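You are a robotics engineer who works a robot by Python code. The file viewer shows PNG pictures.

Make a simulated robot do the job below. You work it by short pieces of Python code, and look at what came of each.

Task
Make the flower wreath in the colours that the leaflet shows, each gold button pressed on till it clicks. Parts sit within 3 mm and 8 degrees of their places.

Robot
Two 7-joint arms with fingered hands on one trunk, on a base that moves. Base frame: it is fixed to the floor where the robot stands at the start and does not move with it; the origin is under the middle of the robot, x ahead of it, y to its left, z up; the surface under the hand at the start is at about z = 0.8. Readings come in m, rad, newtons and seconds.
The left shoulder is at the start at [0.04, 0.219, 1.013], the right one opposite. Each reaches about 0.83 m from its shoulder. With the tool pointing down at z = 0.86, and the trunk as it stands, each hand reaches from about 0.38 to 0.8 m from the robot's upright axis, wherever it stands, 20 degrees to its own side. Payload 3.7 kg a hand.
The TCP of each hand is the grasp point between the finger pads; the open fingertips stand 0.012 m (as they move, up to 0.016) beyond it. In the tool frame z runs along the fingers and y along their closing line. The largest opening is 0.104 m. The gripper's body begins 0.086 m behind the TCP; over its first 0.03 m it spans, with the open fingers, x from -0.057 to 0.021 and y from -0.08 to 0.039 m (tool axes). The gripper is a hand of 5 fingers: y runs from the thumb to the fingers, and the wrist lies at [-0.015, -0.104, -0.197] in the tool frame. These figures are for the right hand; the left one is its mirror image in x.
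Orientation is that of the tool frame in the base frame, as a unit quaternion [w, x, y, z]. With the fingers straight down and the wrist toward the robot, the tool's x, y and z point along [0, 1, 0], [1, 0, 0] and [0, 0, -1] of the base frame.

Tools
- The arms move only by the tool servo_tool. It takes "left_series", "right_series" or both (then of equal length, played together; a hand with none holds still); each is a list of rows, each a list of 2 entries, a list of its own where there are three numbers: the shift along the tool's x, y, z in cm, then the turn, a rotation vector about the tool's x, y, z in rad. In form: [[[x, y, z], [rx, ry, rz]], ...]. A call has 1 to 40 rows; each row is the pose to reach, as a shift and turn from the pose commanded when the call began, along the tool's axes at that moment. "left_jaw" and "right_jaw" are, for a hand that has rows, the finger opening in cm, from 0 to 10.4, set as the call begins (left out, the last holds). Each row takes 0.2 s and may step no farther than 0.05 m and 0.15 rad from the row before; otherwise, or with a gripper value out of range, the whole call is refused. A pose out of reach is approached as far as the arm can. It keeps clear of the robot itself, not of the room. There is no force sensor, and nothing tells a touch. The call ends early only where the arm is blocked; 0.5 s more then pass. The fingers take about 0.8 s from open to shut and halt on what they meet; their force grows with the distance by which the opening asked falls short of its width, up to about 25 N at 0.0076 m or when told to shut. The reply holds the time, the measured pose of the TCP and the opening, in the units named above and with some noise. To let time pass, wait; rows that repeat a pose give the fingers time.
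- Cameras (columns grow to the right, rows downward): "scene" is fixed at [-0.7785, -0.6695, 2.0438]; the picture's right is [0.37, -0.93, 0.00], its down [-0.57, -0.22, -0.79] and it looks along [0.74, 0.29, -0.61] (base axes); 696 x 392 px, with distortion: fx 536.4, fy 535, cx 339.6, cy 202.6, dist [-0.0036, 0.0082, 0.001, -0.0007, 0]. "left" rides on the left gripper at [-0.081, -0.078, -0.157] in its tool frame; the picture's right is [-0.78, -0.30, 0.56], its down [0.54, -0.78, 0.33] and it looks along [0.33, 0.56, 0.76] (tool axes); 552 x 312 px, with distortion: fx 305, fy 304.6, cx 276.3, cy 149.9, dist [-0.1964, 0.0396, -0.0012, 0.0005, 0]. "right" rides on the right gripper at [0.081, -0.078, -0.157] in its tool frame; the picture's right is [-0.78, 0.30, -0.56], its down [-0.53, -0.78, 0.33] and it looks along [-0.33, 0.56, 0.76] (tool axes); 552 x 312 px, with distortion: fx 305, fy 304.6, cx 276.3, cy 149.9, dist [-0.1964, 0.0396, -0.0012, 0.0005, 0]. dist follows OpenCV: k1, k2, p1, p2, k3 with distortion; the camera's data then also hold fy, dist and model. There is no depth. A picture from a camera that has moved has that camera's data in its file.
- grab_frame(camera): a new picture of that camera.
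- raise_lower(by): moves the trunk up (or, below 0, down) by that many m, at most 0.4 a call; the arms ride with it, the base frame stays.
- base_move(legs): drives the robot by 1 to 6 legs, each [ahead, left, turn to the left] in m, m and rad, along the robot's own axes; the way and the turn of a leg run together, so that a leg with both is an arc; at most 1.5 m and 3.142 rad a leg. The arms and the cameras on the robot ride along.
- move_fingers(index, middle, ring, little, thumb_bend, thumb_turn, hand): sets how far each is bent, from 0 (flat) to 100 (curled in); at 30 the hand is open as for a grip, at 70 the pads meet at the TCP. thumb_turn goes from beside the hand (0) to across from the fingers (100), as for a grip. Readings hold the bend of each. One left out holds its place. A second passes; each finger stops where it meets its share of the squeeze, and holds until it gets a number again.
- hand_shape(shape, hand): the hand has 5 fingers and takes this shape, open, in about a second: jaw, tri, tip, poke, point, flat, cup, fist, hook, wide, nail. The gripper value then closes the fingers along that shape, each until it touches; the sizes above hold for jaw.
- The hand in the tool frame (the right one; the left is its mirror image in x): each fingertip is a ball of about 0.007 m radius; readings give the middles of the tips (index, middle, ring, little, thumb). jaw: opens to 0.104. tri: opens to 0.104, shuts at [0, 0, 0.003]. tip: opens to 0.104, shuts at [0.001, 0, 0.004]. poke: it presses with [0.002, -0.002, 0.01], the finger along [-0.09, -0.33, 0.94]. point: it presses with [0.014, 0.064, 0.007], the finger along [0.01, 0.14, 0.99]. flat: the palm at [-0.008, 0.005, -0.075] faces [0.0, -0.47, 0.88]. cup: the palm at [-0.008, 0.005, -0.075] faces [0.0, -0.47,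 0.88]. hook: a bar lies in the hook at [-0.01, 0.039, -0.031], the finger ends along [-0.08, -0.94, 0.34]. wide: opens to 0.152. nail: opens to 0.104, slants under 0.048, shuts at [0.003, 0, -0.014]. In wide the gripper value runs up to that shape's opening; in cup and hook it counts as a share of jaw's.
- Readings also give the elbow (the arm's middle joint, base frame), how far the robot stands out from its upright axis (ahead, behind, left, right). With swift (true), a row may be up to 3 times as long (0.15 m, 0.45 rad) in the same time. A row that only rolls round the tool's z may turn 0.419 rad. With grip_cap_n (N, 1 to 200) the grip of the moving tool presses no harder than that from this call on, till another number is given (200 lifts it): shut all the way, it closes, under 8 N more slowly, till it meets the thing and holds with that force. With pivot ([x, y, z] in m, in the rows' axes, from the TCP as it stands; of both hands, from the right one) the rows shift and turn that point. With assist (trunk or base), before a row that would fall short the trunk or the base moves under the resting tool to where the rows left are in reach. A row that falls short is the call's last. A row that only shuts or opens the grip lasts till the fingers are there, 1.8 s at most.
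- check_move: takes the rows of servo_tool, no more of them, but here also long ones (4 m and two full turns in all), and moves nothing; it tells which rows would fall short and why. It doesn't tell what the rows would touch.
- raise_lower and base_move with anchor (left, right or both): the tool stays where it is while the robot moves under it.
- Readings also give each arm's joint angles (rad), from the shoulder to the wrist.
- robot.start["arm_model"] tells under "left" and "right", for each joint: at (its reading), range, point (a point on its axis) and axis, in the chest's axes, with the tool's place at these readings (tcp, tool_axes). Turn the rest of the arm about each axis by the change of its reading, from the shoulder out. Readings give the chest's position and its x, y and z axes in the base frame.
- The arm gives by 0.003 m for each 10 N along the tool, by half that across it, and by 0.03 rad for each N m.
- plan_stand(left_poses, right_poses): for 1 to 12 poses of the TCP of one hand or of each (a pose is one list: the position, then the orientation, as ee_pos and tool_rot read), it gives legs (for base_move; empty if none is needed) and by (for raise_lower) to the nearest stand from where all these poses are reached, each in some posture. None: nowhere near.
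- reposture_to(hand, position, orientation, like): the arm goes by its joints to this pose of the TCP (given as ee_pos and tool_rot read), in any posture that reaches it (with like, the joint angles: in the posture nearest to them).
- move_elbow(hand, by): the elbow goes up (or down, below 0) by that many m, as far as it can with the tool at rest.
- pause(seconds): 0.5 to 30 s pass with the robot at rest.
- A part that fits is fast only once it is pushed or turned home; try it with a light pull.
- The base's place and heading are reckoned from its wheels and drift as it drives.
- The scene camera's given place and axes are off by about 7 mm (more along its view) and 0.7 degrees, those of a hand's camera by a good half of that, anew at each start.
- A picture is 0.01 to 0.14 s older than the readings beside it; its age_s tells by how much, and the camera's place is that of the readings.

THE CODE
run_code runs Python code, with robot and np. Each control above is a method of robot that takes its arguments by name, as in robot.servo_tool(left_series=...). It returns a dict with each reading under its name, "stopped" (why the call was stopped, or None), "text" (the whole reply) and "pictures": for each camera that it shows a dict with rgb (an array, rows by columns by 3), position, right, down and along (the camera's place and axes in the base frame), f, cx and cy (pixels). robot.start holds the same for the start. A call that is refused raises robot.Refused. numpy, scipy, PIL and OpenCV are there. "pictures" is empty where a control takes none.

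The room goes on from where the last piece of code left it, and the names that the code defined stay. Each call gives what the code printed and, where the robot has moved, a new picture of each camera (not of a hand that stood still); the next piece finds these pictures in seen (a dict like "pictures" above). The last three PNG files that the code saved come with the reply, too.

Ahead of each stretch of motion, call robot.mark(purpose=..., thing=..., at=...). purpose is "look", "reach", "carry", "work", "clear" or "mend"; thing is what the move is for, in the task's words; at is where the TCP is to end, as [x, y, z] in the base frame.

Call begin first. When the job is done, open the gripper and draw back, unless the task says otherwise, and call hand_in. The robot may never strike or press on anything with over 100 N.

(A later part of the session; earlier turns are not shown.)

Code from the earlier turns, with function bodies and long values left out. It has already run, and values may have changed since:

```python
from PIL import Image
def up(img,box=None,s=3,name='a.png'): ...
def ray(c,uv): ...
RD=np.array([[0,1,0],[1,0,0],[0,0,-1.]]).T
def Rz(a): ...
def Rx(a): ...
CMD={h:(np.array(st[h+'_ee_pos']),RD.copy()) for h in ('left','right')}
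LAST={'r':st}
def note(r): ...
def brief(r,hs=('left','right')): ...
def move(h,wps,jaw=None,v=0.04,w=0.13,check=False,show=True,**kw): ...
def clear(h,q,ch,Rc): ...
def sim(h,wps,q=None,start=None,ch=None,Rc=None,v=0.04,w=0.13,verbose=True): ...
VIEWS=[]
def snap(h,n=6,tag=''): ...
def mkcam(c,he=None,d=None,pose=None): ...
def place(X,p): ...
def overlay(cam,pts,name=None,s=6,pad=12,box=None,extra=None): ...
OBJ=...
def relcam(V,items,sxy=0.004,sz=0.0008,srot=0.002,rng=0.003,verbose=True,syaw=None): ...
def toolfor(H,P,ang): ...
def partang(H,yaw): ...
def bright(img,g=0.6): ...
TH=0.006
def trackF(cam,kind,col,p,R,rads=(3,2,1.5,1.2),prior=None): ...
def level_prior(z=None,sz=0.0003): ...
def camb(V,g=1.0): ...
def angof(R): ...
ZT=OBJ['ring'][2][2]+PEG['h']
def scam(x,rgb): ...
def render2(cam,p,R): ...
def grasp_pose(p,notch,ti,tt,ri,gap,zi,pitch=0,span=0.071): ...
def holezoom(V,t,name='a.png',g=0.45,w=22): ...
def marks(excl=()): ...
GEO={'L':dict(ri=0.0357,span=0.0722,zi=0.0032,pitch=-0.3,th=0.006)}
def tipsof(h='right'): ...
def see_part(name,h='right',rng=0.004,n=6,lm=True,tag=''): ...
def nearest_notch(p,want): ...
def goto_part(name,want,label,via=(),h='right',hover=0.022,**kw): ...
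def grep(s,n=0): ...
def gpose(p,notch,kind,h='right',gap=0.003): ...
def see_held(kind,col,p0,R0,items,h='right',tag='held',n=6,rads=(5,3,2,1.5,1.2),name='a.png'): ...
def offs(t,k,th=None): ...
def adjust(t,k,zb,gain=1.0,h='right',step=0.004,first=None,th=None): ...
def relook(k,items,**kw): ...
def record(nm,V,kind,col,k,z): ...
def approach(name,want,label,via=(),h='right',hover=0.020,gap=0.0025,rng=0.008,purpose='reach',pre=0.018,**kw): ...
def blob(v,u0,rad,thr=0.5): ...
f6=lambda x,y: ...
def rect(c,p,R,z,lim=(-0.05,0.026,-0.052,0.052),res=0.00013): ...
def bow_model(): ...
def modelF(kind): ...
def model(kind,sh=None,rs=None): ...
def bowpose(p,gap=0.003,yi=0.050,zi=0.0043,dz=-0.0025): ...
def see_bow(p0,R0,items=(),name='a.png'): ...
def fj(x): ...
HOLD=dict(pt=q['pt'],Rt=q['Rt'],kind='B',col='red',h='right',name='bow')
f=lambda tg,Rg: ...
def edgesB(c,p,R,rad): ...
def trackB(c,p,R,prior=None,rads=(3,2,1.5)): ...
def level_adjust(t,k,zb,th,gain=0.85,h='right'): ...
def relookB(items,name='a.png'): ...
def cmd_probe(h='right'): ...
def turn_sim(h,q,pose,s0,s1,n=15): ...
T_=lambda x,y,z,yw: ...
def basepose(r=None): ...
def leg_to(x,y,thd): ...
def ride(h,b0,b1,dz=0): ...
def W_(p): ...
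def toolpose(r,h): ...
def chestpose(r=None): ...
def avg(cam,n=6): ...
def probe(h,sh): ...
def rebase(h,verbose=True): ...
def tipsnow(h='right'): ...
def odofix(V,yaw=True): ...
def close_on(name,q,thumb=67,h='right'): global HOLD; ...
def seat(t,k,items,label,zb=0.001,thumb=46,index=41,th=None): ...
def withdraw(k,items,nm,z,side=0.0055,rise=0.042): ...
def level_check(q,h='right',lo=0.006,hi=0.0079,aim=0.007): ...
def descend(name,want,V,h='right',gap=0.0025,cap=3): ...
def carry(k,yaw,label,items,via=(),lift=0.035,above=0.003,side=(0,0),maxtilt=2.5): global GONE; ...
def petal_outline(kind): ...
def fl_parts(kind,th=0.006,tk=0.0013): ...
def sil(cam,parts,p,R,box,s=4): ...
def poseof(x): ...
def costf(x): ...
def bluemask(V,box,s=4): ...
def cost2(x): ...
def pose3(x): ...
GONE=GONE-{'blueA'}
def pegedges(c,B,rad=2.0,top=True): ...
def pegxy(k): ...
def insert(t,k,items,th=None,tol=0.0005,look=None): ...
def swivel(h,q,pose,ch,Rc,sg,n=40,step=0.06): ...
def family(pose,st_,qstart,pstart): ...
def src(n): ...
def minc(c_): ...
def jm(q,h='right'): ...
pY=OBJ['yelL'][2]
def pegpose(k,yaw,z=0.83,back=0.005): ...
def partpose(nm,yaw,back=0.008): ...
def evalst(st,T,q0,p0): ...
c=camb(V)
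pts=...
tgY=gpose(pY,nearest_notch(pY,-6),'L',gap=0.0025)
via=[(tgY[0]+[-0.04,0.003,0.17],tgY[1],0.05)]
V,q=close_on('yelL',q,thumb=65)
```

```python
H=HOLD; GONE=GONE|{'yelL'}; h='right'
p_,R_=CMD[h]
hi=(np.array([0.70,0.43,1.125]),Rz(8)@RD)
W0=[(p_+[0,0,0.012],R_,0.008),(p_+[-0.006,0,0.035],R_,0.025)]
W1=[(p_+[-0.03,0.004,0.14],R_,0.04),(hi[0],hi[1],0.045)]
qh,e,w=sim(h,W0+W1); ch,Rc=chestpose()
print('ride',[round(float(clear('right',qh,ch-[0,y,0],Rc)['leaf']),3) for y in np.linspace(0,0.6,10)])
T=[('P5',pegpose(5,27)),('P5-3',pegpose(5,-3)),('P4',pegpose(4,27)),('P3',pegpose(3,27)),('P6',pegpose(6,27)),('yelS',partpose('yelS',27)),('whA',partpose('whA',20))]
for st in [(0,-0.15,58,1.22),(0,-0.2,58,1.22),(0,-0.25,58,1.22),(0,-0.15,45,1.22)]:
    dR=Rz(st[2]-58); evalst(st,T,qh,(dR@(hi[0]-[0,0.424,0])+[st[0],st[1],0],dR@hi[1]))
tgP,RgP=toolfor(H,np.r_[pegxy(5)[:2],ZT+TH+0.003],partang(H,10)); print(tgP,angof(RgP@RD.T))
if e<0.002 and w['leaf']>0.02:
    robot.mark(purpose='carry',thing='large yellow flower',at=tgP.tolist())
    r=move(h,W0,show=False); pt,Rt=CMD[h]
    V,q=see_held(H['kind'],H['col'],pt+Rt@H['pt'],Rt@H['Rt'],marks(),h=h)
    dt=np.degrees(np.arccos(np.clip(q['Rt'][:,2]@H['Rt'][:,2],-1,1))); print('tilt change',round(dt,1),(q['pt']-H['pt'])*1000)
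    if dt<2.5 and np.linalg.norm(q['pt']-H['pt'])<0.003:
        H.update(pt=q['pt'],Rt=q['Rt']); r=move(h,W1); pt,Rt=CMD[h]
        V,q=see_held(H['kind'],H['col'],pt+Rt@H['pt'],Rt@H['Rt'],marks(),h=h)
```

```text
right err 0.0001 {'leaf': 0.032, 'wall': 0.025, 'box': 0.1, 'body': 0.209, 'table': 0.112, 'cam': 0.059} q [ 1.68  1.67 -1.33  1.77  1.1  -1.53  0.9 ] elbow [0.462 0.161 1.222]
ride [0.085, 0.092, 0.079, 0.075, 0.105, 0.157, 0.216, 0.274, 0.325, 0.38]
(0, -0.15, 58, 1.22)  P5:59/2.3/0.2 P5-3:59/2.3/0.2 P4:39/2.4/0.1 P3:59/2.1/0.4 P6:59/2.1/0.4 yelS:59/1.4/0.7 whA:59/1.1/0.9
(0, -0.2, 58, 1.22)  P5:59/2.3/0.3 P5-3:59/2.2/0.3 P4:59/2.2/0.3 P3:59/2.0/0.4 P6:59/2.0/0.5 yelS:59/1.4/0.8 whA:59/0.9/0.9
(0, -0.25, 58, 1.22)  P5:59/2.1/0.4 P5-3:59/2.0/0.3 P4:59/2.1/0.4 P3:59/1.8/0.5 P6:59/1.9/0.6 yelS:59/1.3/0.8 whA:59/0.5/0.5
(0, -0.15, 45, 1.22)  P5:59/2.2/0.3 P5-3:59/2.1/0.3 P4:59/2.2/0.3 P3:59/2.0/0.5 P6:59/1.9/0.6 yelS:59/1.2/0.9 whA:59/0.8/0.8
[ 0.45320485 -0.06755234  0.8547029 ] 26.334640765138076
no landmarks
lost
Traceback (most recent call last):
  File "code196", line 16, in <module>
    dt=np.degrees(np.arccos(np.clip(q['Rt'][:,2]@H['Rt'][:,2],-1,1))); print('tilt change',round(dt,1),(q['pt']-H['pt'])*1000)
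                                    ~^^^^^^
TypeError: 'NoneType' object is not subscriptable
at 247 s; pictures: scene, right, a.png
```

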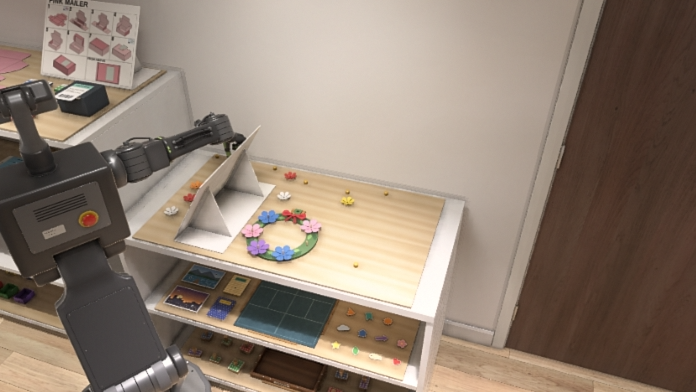

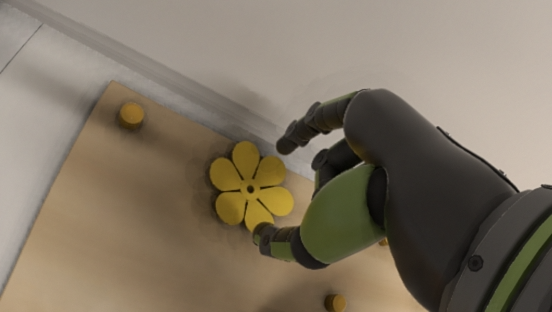

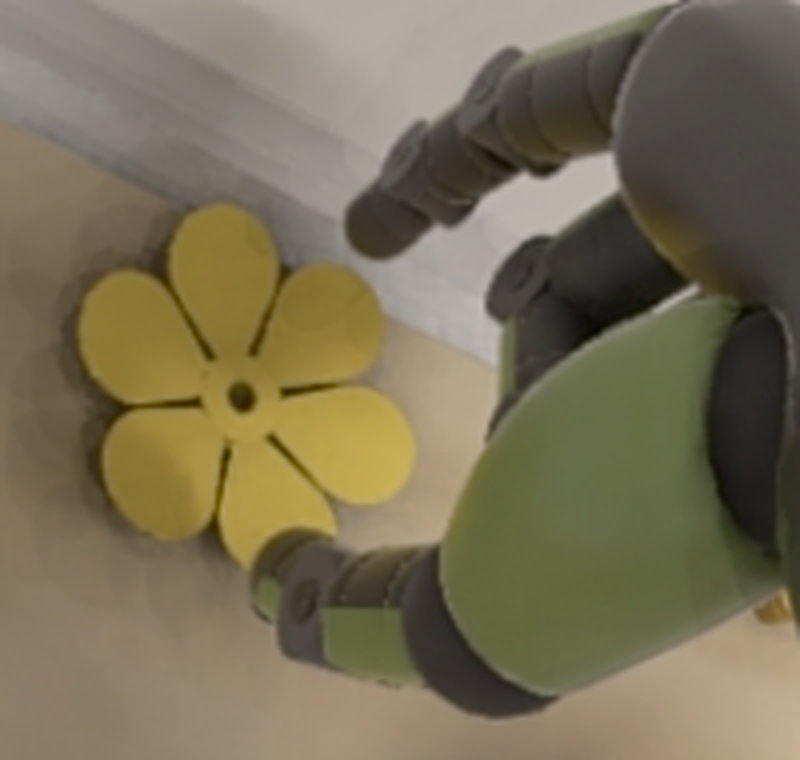

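```python
GONE=GONE-{'yelL'}
for V_ in VIEWS:
    if V_['tag'].startswith('grip') or (V_['id']>170):
        r_=V_['r']; print(V_['id'],V_['tag'],'t',r_['time_s'],'meas z',round(V_['meas'][0][2],4),'cmd z',round(V_['cmd'][0][2],4),'d z',round(V_.get('d',np.zeros(6))[2]*1000,1),r_['right_bend'],r_['right_fingertips'][0],r_['right_fingertips'][4])
print(LAST['r']['right_bend'],LAST['r']['right_fingertips'])
OBJ['yelL'][2][0]+=0.004
V,q=see_part('yelL',rng=0.012)
qf=trackF(camb(V),'L','yellow',q['p'],q['R'],rads=(2,1.5,1.2)); print(qf['p'],qf['R'][:,2],qf['rms'])
overlay(camb(V,0.7),modelF('L')[0]@qf['R'].T+qf['p'],'a.png',8)
```

```text
14 grip purple t 21.7 meas z 0.8221 cmd z 0.8222 d z 0.0 [53.0, 98.0, 100.0, 100.0, 51.0, 100.0] [-0.0006, 0.0284, 0.0029] [0.0, -0.0317, 0.0029]
16 grip purple t 25.9 meas z 0.8288 cmd z 0.826 d z 0.5 [56.0, 96.0, 98.0, 99.0, 50.0, 100.0] [-0.0002, 0.0249, 0.0036] [-0.0003, -0.0334, 0.0027]
18 grip purple t 29.1 meas z 0.8214 cmd z 0.8221 d z -0.2 [50.0, 95.0, 97.0, 98.0, 47.0, 100.0] [0.0002, 0.0335, 0.0036] [0.0005, -0.0381, 0.0037]
28 grip purple2 t 44.7 meas z 0.8281 cmd z 0.8295 d z -0.2 [49.0, 96.0, 97.0, 98.0, 47.0, 100.0] [0.001, 0.0328, 0.0036] [-0.0001, -0.0361, 0.0022]
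41 grip purple3 t 62.4 meas z 0.8287 cmd z 0.8283 d z 0.2 [32.0, 100.0, 100.0, 99.0, 53.0, 100.0] [0.006, 0.0563, 0.0033] [-0.0003, -0.0163, 0.002]
85 grip pinkB t 116.5 meas z 0.8244 cmd z 0.8229 d z 0.0 [40.0, 100.0, 100.0, 99.0, 48.0, 100.0] [0.0062, 0.0459, 0.0034] [-0.0024, -0.0267, 0.003]
90 grip pinkB t 122.5 meas z 0.8218 cmd z 0.8212 d z 0.0 [41.0, 100.0, 100.0, 99.0, 50.0, 100.0] [0.0062, 0.0449, 0.0032] [-0.0005, -0.0258, 0.0028]
127 grip pinkA t 174.3 meas z 0.8208 cmd z 0.8213 d z 0.0 [41.0, 100.0, 100.0, 99.0, 46.0, 100.0] [0.0056, 0.0432, 0.0036] [0.0034, -0.036, 0.0029]
134 grip pinkA t 180.4 meas z 0.824 cmd z 0.8244 d z 0.0 [40.0, 100.0, 100.0, 99.0, 53.0, 99.0] [0.005, 0.0459, 0.0041] [0.0038, -0.0248, 0.004]
144 grip blueA t 195.2 meas z 0.8216 cmd z 0.8222 d z -0.0 [40.0, 100.0, 100.0, 99.0, 48.0, 100.0] [0.0056, 0.0461, 0.0023] [-0.0018, -0.026, 0.003]
145 grip blueA t 196.1 meas z 0.8216 cmd z 0.8222 d z -0.0 [39.0, 100.0, 100.0, 99.0, 59.0, 100.0] [0.0057, 0.0468, 0.0031] [-0.0035, -0.023, 0.0027]
156 grip blueA t 215.2 meas z 0.8222 cmd z 0.8224 d z -1.1 [44.0, 100.0, 100.0, 100.0, 49.0, 100.0] [0.0059, 0.0412, 0.0041] [-0.0021, -0.0298, 0.003]
171 high B2 t 240.4 meas z 1.1188 cmd z 1.1189 d z -0.7 [44.0, 100.0, 100.0, 100.0, 43.0, 100.0] [0.0058, 0.0407, 0.0041] [0.0001, -0.042, 0.0032]
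172 yelL t 242.8 meas z 0.841 cmd z 0.8418 d z 0.0 [44.0, 100.0, 100.0, 100.0, 43.0, 100.0] [0.0058, 0.0407, 0.0041] [0.0001, -0.042, 0.0032]
173 yelL t 244.2 meas z 0.822 cmd z 0.823 d z 0.0 [44.0, 100.0, 100.0, 100.0, 43.0, 100.0] [0.0058, 0.0407, 0.0041] [0.0001, -0.042, 0.0032]
174 grip yelL t 245.5 meas z 0.824 cmd z 0.823 d z 0.0 [43.0, 100.0, 100.0, 100.0, 49.0, 100.0] [0.0059, 0.0418, 0.004] [-0.0019, -0.0288, 0.003]
175 held t 246.7 meas z 0.8566 cmd z 0.858 d z 0.0 [42.0, 100.0, 100.0, 100.0, 53.0, 100.0] [0.0057, 0.0422, 0.0054] [-0.0009, -0.0241, 0.0032]
[42.0, 100.0, 100.0, 100.0, 53.0, 100.0] [[0.0057, 0.0422, 0.0054], [-0.0095, -0.0067, -0.0583], [-0.0248, -0.0101, -0.062], [-0.0363, -0.0087, -0.0673], [-0.0009, -0.0241, 0.0032]]
no landmarks
   yelL [0.8388 0.424  0.8149] 30.2 rms 0.28 112 d [0. 0. 0. 0. 0. 0.] tips [(0.025, 29.1, 0.0367), (0.0416, 30.1, 0.039)]
[0.83826601 0.42441219 0.81609443] [0.00028985 0.00556079 0.9999845 ] 0.25735997080608747
at 247 s; pictures: a.png
```

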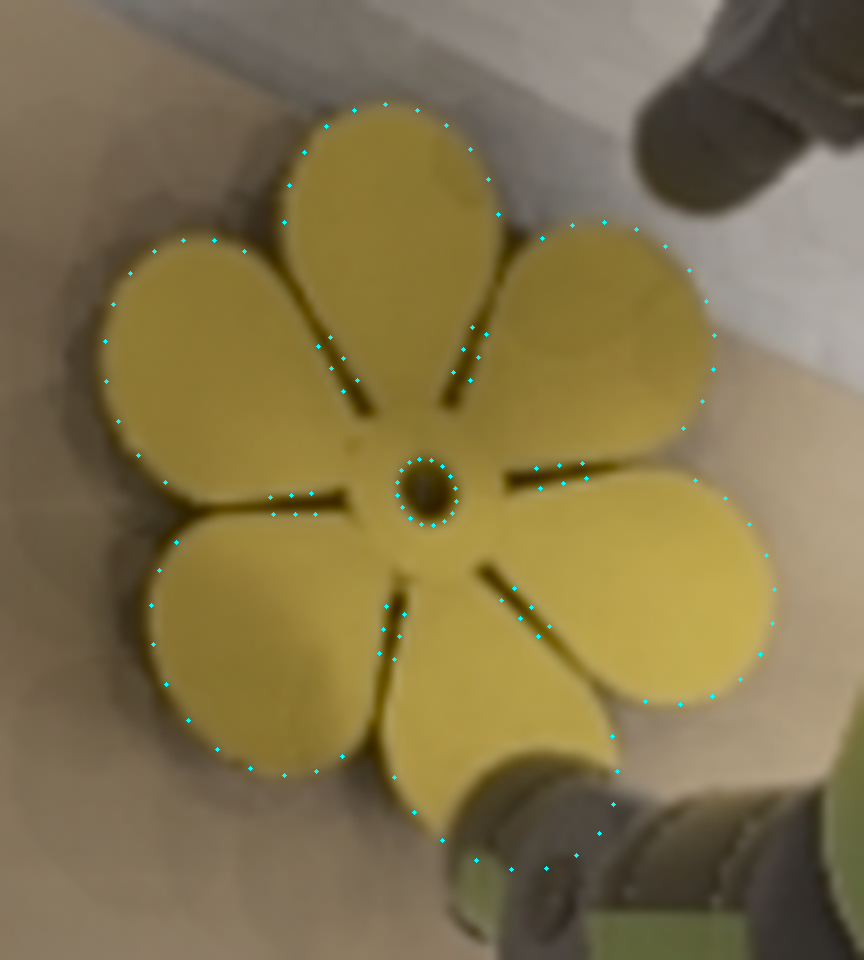

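```python
c=camb(V); pt,Rt=c['tool']
def toolplane(c,uv,x):
    pt,Rt=c['tool']; d=Rt.T@ray(c,np.array(uv,float)); o=Rt.T@(c['position']-pt); t=(x-o[0])/d[0]; return o+t*d
for uv in ((291.2,128.7),(313.7,112.5),(285,146)):
    print(uv,[toolplane(c,uv,x).round(4).tolist() for x in (0.006,0.012,0.017)])
# wall/shelf junction seen from low and high views
im=[]
for V_ in (VIEWS[171],VIEWS[174],V):
    c_=camb(V_,0.7); pts=np.array([[x,y,0.801] for x in (0.895,0.905) for y in np.linspace(0.40,0.62,12)])
    im.append(overlay(c_,pts,None,3,box=(40,0,340,200)))
Image.fromarray(np.vstack([np.hstack(im[:2]),np.hstack([im[2],im[2]*0])])).save('a.png')
```

```text
(291.2, 128.7) [[0.006, 0.059, 0.0032], [0.012, 0.048, -0.0092], [0.017, 0.0388, -0.0196]]
(313.7, 112.5) [[0.006, 0.0613, -0.0222], [0.012, 0.0501, -0.0327], [0.017, 0.0407, -0.0415]]
(285, 146) [[0.006, 0.042, 0.0032], [0.012, 0.0323, -0.0093], [0.017, 0.0242, -0.0197]]
at 247 s; pictures: a.png
```

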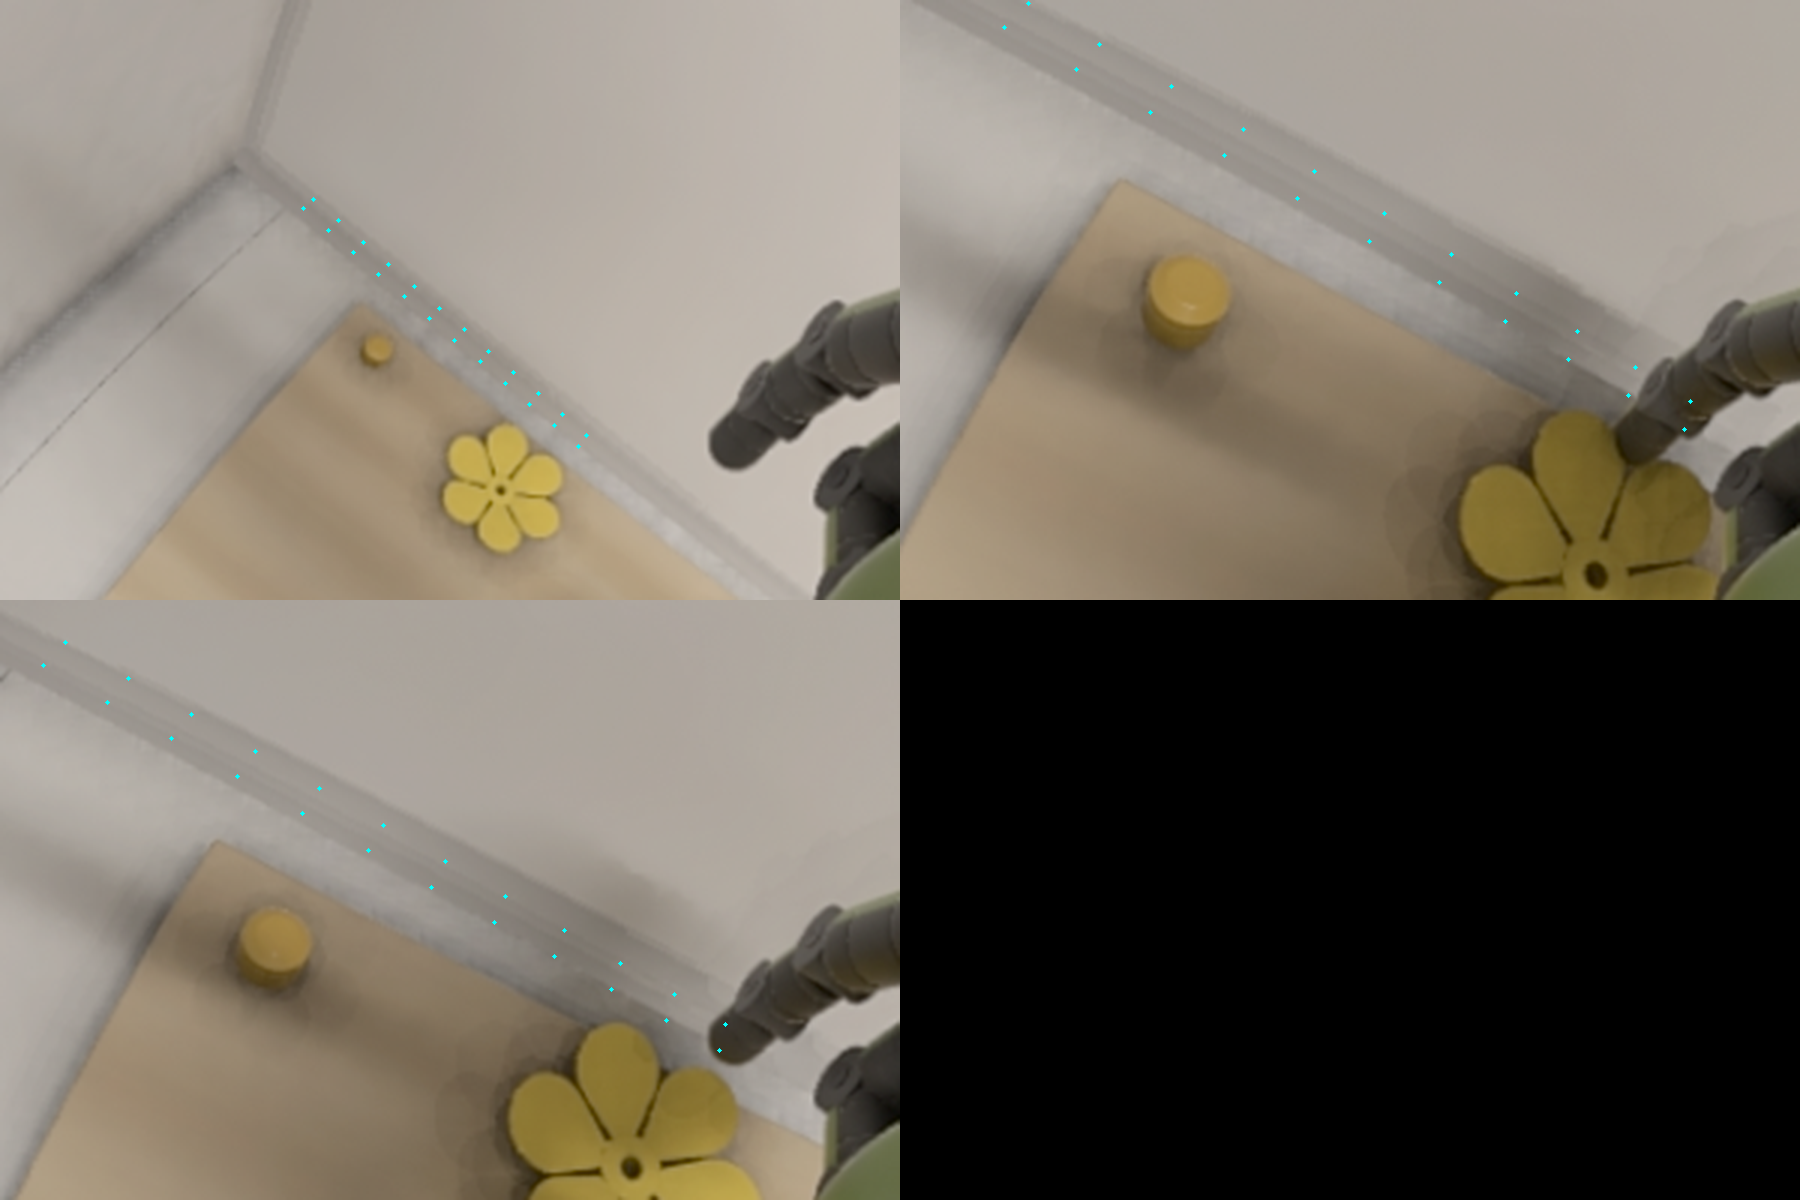

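```python
robot.mark(purpose='mend',thing='large yellow flower',at=[0.835,0.422,0.8218])
r=note(robot.move_fingers(hand='right',index=44,thumb_bend=44,thumb_turn=100)); print(r['right_bend'],r['right_fingertips'])
GEO['L']['win']=(0.0051,0.0068,0.0059)
V,q=approach('yelL',0,'large yellow flower',hover=0.018,pre=0,gap=0.002,purpose='mend',grip_cap_n=200)
print(CMD['right'][0],toolpose(LAST['r'],'right')[0])
```

```text
[42.0, 100.0, 100.0, 100.0, 42.0, 100.0] [[0.0057, 0.0422, 0.0054], [-0.0095, -0.0067, -0.0583], [-0.0248, -0.0101, -0.062], [-0.0363, -0.0087, -0.0673], [0.0007, -0.0365, 0.0038]]
right err 0.0 {'leaf': 0.031, 'wall': 0.017, 'box': 0.105, 'body': 0.205, 'table': 0.105, 'cam': 0.059} q [ 1.12  1.21 -1.7   0.84  1.16 -0.64  1.14] elbow [0.506 0.286 1.158]
t 249.0 stopped None base [-0.0034, 0.4244, 1.014] chest [-0.0091, 0.4268, 1.2176]
  right [0.83402003 0.42067395 0.8405    ] err mm [-1.2 -0.8  0.7] rot err [ 0.002  0.004 -0.006] w 0.0683 elbow [0.5049, 0.2802, 1.1694] q [1.154, 1.251, -1.681, 0.904, 1.138, -0.688, 1.14]
no landmarks
   yelL [0.8384 0.4241 0.8149] 30.3 rms 0.29 112 d [0. 0. 0. 0. 0. 0.] tips [(0.0385, 29.4, 0.0189), (0.0443, 29.2, 0.0212)]
  tips [[0.0063, 0.0412, 0.0049], [-0.0097, -0.0066, -0.0581], [-0.0006, -0.0415, 0.0029]]
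  free fit [-0.5  0.5  1.9]
no landmarks
  at [0.8383 0.4244 0.8166] axis [0.001 0.008 1.   ] ang 30.2 rms 0.32 102 in tool [0.003  0.0037 0.0051] 
  tips [[0.0062, 0.0423, 0.0049], [0.0005, -0.0415, 0.0029]] r,z [[0.0388, 0.0002], [0.0452, 0.0023]]
  hub depth in the tool 0.0051
no landmarks
  at [0.8376 0.425  0.8176] axis [0.002 0.009 1.   ] ang 30.2 rms 0.26 102 in tool [0.0039 0.0035 0.0058] 
  tips [[0.0062, 0.0423, 0.0049], [0.0005, -0.0415, 0.0029]] r,z [[0.0389, 0.0009], [0.0451, 0.0029]]
  hub depth in the tool 0.0058
[0.83418931 0.42191547 0.82339609] [0.83351689 0.42117079 0.8238    ]
at 251 s; pictures: scene, right, a.png
```

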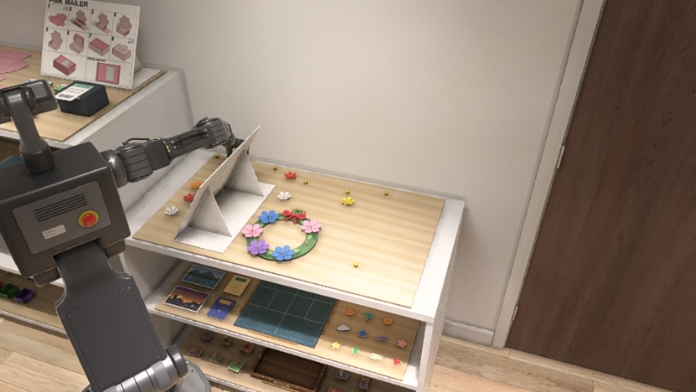

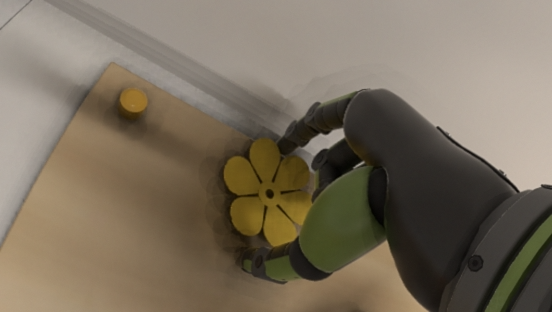

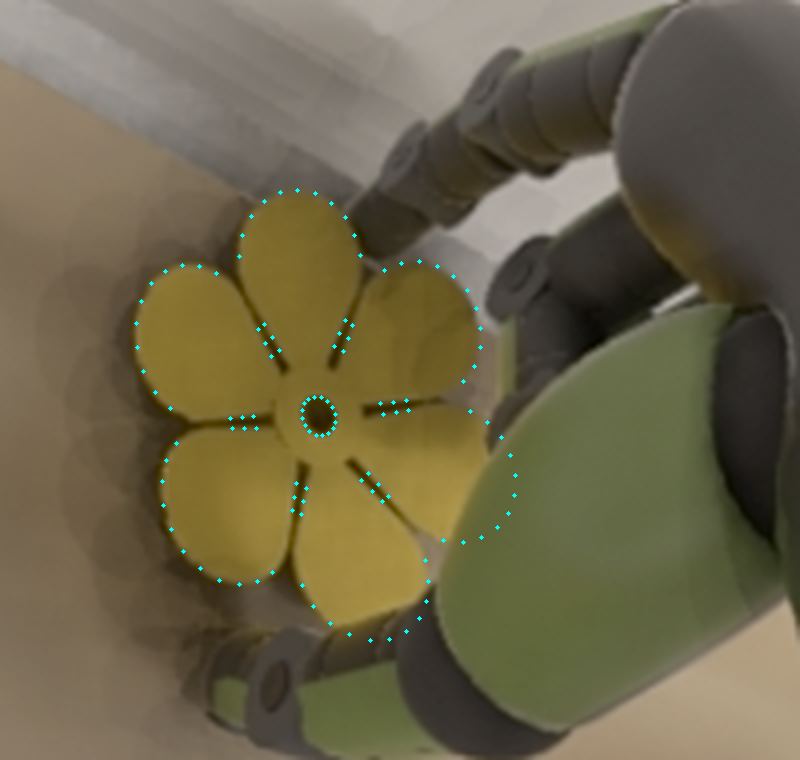

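```python
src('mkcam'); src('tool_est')
for i in range(3):
    V,q=see_held('L','yellow',q['p'],q['R'],[],n=16,rads=(2,1.5,1.2,1.2)); print(V['position'])
for i in (173,174,177,178):
    V_=VIEWS[i]; c_=mkcam(V_); pt,Rt=c_['tool']; p0=pt+Rt@np.array([0.003,0.0066 if i==174 else 0.003,0.0065])
    t=trackF(c_,'L','yellow',p0,Rz(30),rads=(4,3,2,1.5,1.2,1.2),prior=level_prior()); print(i,V_['tag'],(Rt.T@(t['p']-pt)).round(4),V_['cmd'][0][2].round(4),V_['meas'][0][2],t['rms'].round(2))
```

```text
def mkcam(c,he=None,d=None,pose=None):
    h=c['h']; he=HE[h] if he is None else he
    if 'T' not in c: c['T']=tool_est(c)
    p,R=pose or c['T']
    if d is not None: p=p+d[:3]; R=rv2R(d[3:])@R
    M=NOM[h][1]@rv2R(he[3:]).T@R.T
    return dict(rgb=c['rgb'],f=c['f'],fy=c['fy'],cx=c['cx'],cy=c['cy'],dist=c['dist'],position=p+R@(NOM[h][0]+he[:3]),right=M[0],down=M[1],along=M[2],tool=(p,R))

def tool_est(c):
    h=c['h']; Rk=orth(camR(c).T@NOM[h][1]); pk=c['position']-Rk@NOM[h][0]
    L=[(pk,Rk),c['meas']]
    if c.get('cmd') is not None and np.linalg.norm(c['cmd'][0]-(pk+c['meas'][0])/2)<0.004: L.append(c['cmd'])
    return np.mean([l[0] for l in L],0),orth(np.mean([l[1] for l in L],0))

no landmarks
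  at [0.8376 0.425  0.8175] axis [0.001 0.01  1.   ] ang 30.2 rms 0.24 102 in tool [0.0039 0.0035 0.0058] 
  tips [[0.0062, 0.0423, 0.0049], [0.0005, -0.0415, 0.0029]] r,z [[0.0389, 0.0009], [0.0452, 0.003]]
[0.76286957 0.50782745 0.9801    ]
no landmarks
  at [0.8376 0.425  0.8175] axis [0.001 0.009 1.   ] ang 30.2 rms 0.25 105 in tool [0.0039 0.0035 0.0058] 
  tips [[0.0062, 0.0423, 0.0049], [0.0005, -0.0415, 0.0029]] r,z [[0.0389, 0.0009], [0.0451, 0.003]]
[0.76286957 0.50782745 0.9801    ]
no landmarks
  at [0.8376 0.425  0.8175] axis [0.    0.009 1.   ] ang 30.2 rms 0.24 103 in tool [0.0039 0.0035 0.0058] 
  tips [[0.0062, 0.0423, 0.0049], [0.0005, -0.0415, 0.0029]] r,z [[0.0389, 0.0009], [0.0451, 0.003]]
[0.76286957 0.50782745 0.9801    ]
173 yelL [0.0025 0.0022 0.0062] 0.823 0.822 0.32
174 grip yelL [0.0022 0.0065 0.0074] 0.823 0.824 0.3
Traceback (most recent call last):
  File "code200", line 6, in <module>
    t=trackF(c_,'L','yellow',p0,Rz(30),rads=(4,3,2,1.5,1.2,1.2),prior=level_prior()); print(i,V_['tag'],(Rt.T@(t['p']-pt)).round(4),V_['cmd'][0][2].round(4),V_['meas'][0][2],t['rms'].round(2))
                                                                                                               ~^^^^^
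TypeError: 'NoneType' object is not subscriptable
at 251 s; pictures: scene, a.png
```

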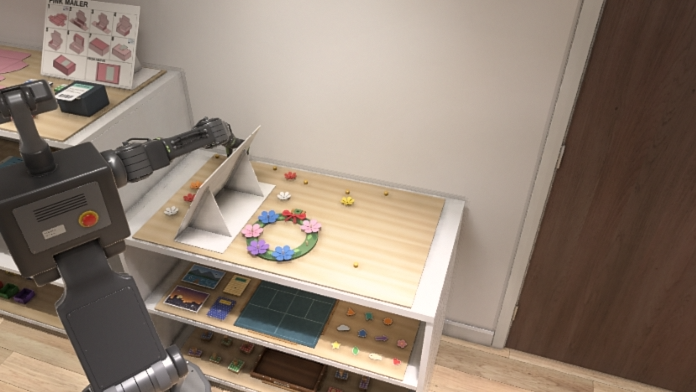

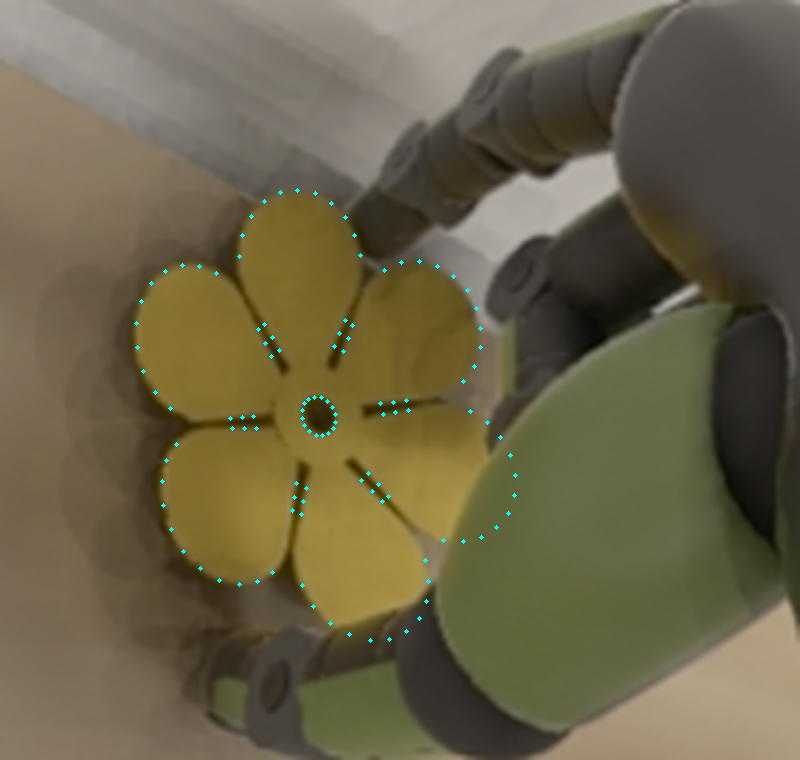

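```python
V,q=close_on('yelL',q,thumb=65)
print(LAST['r']['right_bend'],toolpose(LAST['r'],'right')[0])
```

```text
no landmarks
  at [0.8429 0.4233 0.8166] axis [-0.004  0.012  1.   ] ang 31.4 rms 0.35 96 in tool [0.0022 0.0087 0.007 ] 
  tips [[0.0064, 0.0443, 0.0049], [-0.0015, -0.0283, 0.0039]] r,z [[0.0358, 0.002], [0.0372, 0.0034]]
  span 0.073
no landmarks
  at [0.8464 0.4232 0.8169] axis [-0.008  0.003  1.   ] ang 32.0 rms 0.28 91 in tool [0.0025 0.0122 0.0067] 
  tips [[0.0066, 0.0463, 0.0039], [-0.0022, -0.0242, 0.0029]] r,z [[0.0344, 0.0025], [0.0366, 0.0042]]
  span 0.0711
[40.0, 100.0, 100.0, 100.0, 59.0, 100.0] [0.83391373 0.4216733  0.8242    ]
at 253 s; pictures: scene, right, a.png
```

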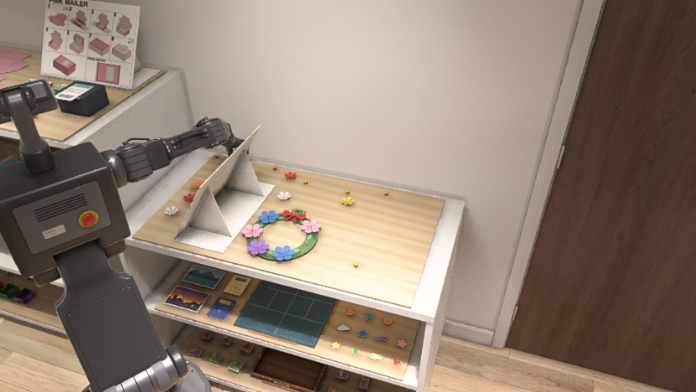

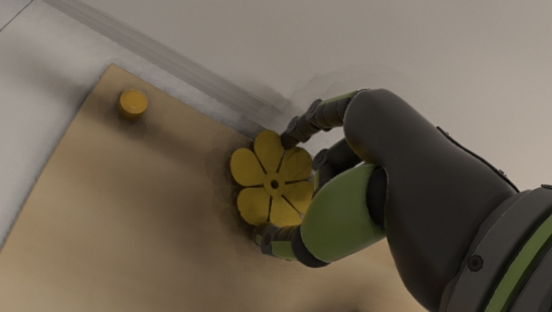

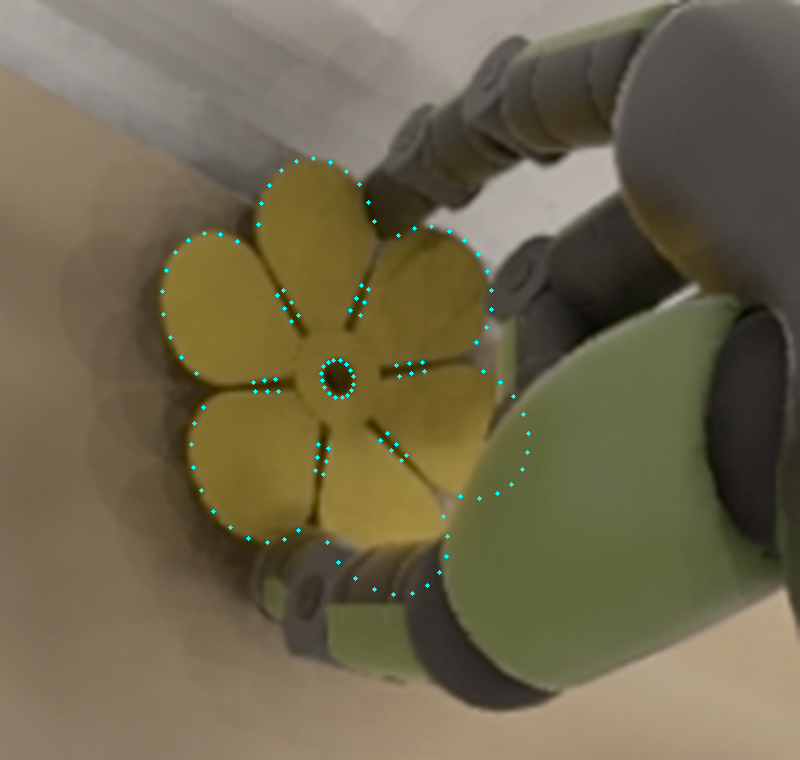

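```python
H=HOLD; GONE=GONE|{'yelL'}; h='right'; p_,R_=CMD[h]
W0=[(p_+[-0.008,0.002,0.001],R_,0.009),(p_+[-0.022,0.006,0.004],R_,0.015),(p_+[-0.034,0.01,0.012],R_,0.015),(p_+[-0.038,0.012,0.024],R_,0.015)]
qh,e,w=sim(h,W0)
robot.mark(purpose='carry',thing='large yellow flower',at=tgP.tolist())
r=move(h,W0,show=False); pt,Rt=CMD[h]; print(r['right_bend'])
V,q=see_held(H['kind'],H['col'],pt+Rt@H['pt'],Rt@H['Rt'],marks(),h=h)
if q is not None:
    dt=np.degrees(np.arccos(np.clip(q['Rt'][:,2]@H['Rt'][:,2],-1,1))); print('tilt change',round(dt,1),(q['pt']-H['pt'])*1000)
```

```text
right err 0.0 {'leaf': 0.028, 'wall': 0.026, 'box': 0.095, 'body': 0.208, 'table': 0.108, 'cam': 0.059} q [ 1.18  1.34 -1.68  1.18  0.96 -0.79  1.36] elbow [0.501 0.249 1.181]
[40.0, 100.0, 100.0, 100.0, 59.0, 100.0]
no landmarks
  at [0.8096 0.4358 0.8407] axis [-0.008  0.002  1.   ] ang 32.1 rms 0.42 92 in tool [0.0025 0.0119 0.0065] 
  tips [[0.0055, 0.0459, 0.0039], [-0.0022, -0.0247, 0.0029]] r,z [[0.0341, 0.0023], [0.0369, 0.0039]]
tilt change 0.1 [ 0.06830196 -0.24641459 -0.25456242]
at 254 s; pictures: scene, right, a.png
```

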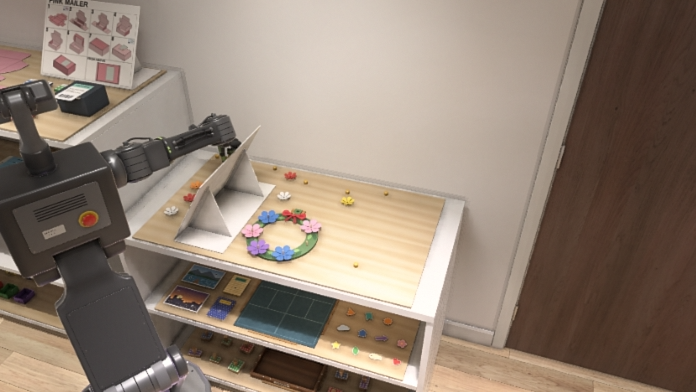

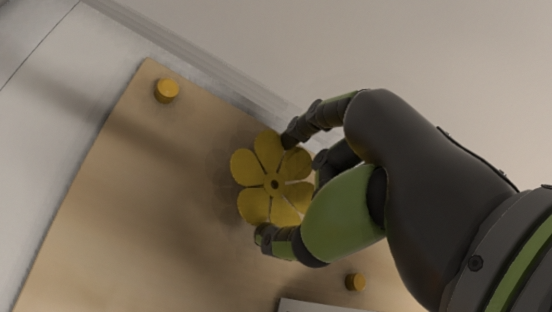

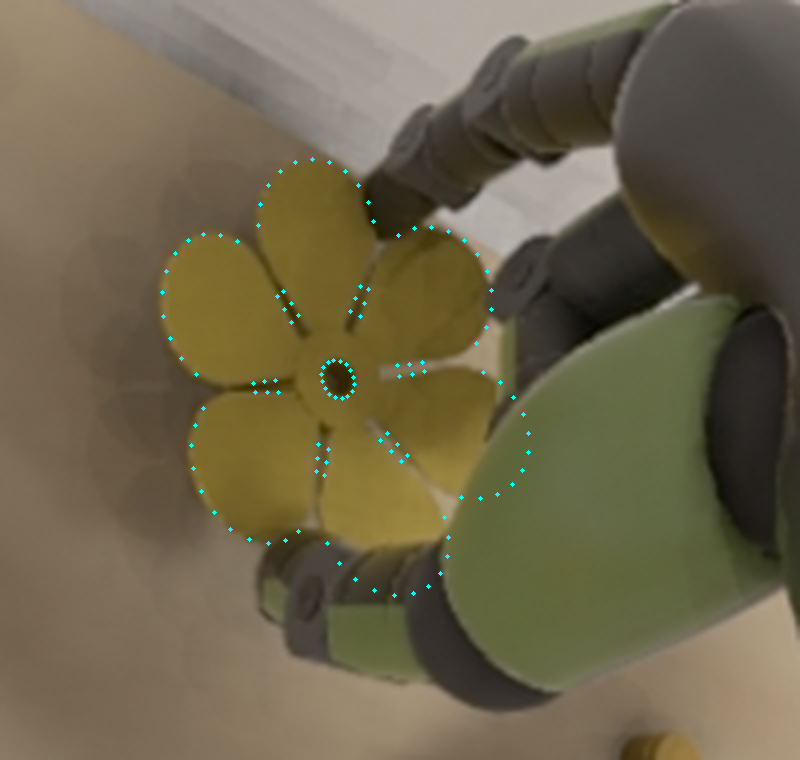

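```python
def chk(tag='held'):
    H=HOLD; pt,Rt=CMD['right']; V,q=see_held(H['kind'],H['col'],pt+Rt@H['pt'],Rt@H['Rt'],[],h='right',tag=tag)
    if q is None: return V,None
    dt=np.degrees(np.arccos(np.clip(q['Rt'][:,2]@H['Rt'][:,2],-1,1))); print('  tilt change',round(dt,1),((q['pt']-H['pt'])*1000).round(1),LAST['r']['right_bend'])
    q['dt']=dt; q['okk']=dt<2.5 and np.linalg.norm(q['pt']-H['pt'])<0.003
    return V,q
H.update(pt=q['pt'],Rt=q['Rt']); p_,R_=CMD[h]
hi=(np.array([0.70,0.44,1.12]),Rz(8)@RD)
W1=[(p_+[-0.003,0.002,0.025],R_,0.025),(p_+[-0.02,0.005,0.12],R_,0.04),(hi[0]+[0.008,0,-0.02],hi[1],0.045),(hi[0],hi[1])]
qh,e,w=sim(h,W1)
r=move(h,W1); V,q=chk()
```

```text
right err 0.0 {'leaf': 0.034, 'wall': 0.058, 'box': 0.09, 'body': 0.218, 'table': 0.143, 'cam': 0.059} q [ 1.61  1.65 -1.28  1.76  1.1  -1.52  0.93] elbow [0.465 0.166 1.224]
t 257.3 stopped None base [-0.0034, 0.4244, 1.014] chest [-0.0097, 0.4264, 1.2176]
  right [0.69959607 0.43992749 1.1185    ] err mm [-0.4 -0.1 -1.5] rot err [-0.006  0.002  0.001] w 0.0555 elbow [0.4647, 0.1713, 1.2281] q [1.51, 1.658, -1.194, 1.77, 1.107, -1.51, 0.932]
no landmarks
  at [0.7115 0.4439 1.1118] axis [-0.009  0.003  1.   ] ang 44.5 rms 0.32 96 in tool [0.0023 0.0122 0.0071] 
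  tips [[0.0059, 0.0459, 0.0038], [-0.0029, -0.0239, 0.0028]] r,z [[0.0339, 0.0029], [0.0364, 0.0047]]
  tilt change 0.2 [-0.2  0.3  0.6] [40.0, 100.0, 100.0, 100.0, 59.0, 100.0]
at 257 s; pictures: scene, right, a.png
```

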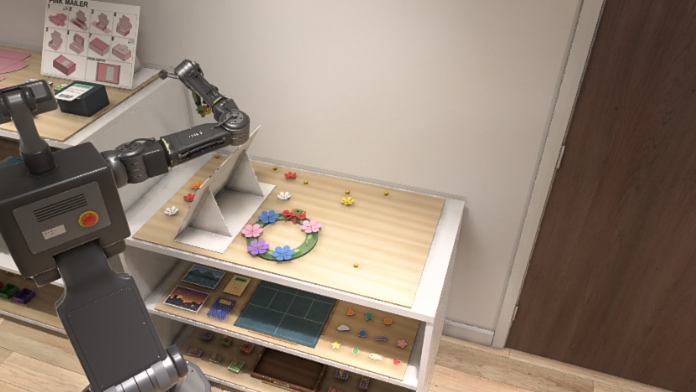

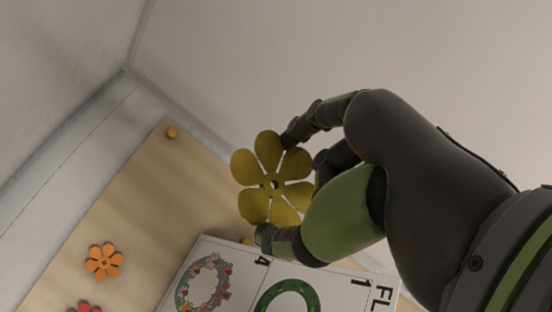

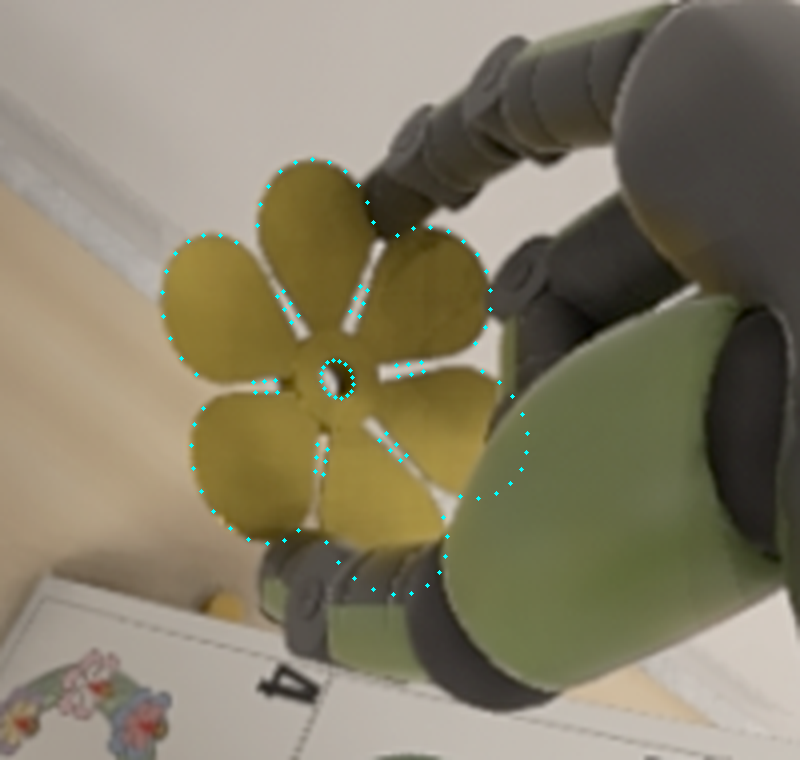

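```python
q_=np.array(LAST['r']['right_joint angles']); ch,Rc=chestpose()
print([round(float(clear('right',q_,ch-[0,y,0],Rc)['leaf']),3) for y in np.linspace(0,0.6,13)])
b0=basepose(); leg=leg_to(-0.006,-0.195,58); print(leg)
r=note(robot.base_move(legs=[leg])); b1=basepose(); ride('left',b0,b1); ride('right',b0,b1); brief(r,('right',)); rebase('right')
V,q=chk('held C')
items=['ring','on1','on2','on3','on4','on6']
relcam(V,items+['yelS','whA','redA'],sxy=0.02,syaw=0.02,rng=0.012)
overlay(camb(V),np.vstack([place(model(OBJ[n][0])[0],OBJ[n][2]) for n in items+['yelS','whA','redA']]),'b.png',2,box=(0,0,552,312))
```

```text
[0.088, 0.089, 0.088, 0.073, 0.068, 0.086, 0.12, 0.161, 0.206, 0.252, 0.288, 0.328, 0.37]
[-0.5269372483035392, -0.32557694902097295, -0.0017090338432887986]
t 261.3 stopped None base [-0.0185, -0.2053, 1.011] chest [-0.0191, -0.2054, 1.2182]
  right [ 0.69428277 -0.19291854  1.1183    ] err mm [ 9.3 -1.1 -1.7] rot err [-0.006  0.002  0.003] w 0.0555 elbow [0.4545, -0.4613, 1.227] q [1.51, 1.656, -1.192, 1.768, 1.107, -1.51, 0.93]
right rebase n 9 res 0.0007 vs CMD [ 9.2 -1.1 -1.3] [-0.0059  0.002   0.0043] vs measured [-0.1 -0.   0.4] [-0.0001 -0.0004  0.0016]
no landmarks
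  at [ 0.7067 -0.1893  1.1111] axis [-0.01  0.    1.  ] ang 44.4 rms 0.38 97 in tool [0.0022 0.0125 0.0075] 
  tips [[0.0062, 0.0467, 0.0035], [-0.0014, -0.024, 0.0027]] r,z [[0.0344, 0.0035], [0.0366, 0.0052]]
  tilt change 0.4 [-0.4  0.6  1. ] [40.0, 100.0, 100.0, 100.0, 59.0, 100.0]
  landmarks [('on6', 36), ('yelS', 66), ('redA', 66)] rms 0.18 d [-1.7 11.8  0.9  0.3 -0.2  0.5]
at 261 s; pictures: scene, right, left, a.png, b.png
```

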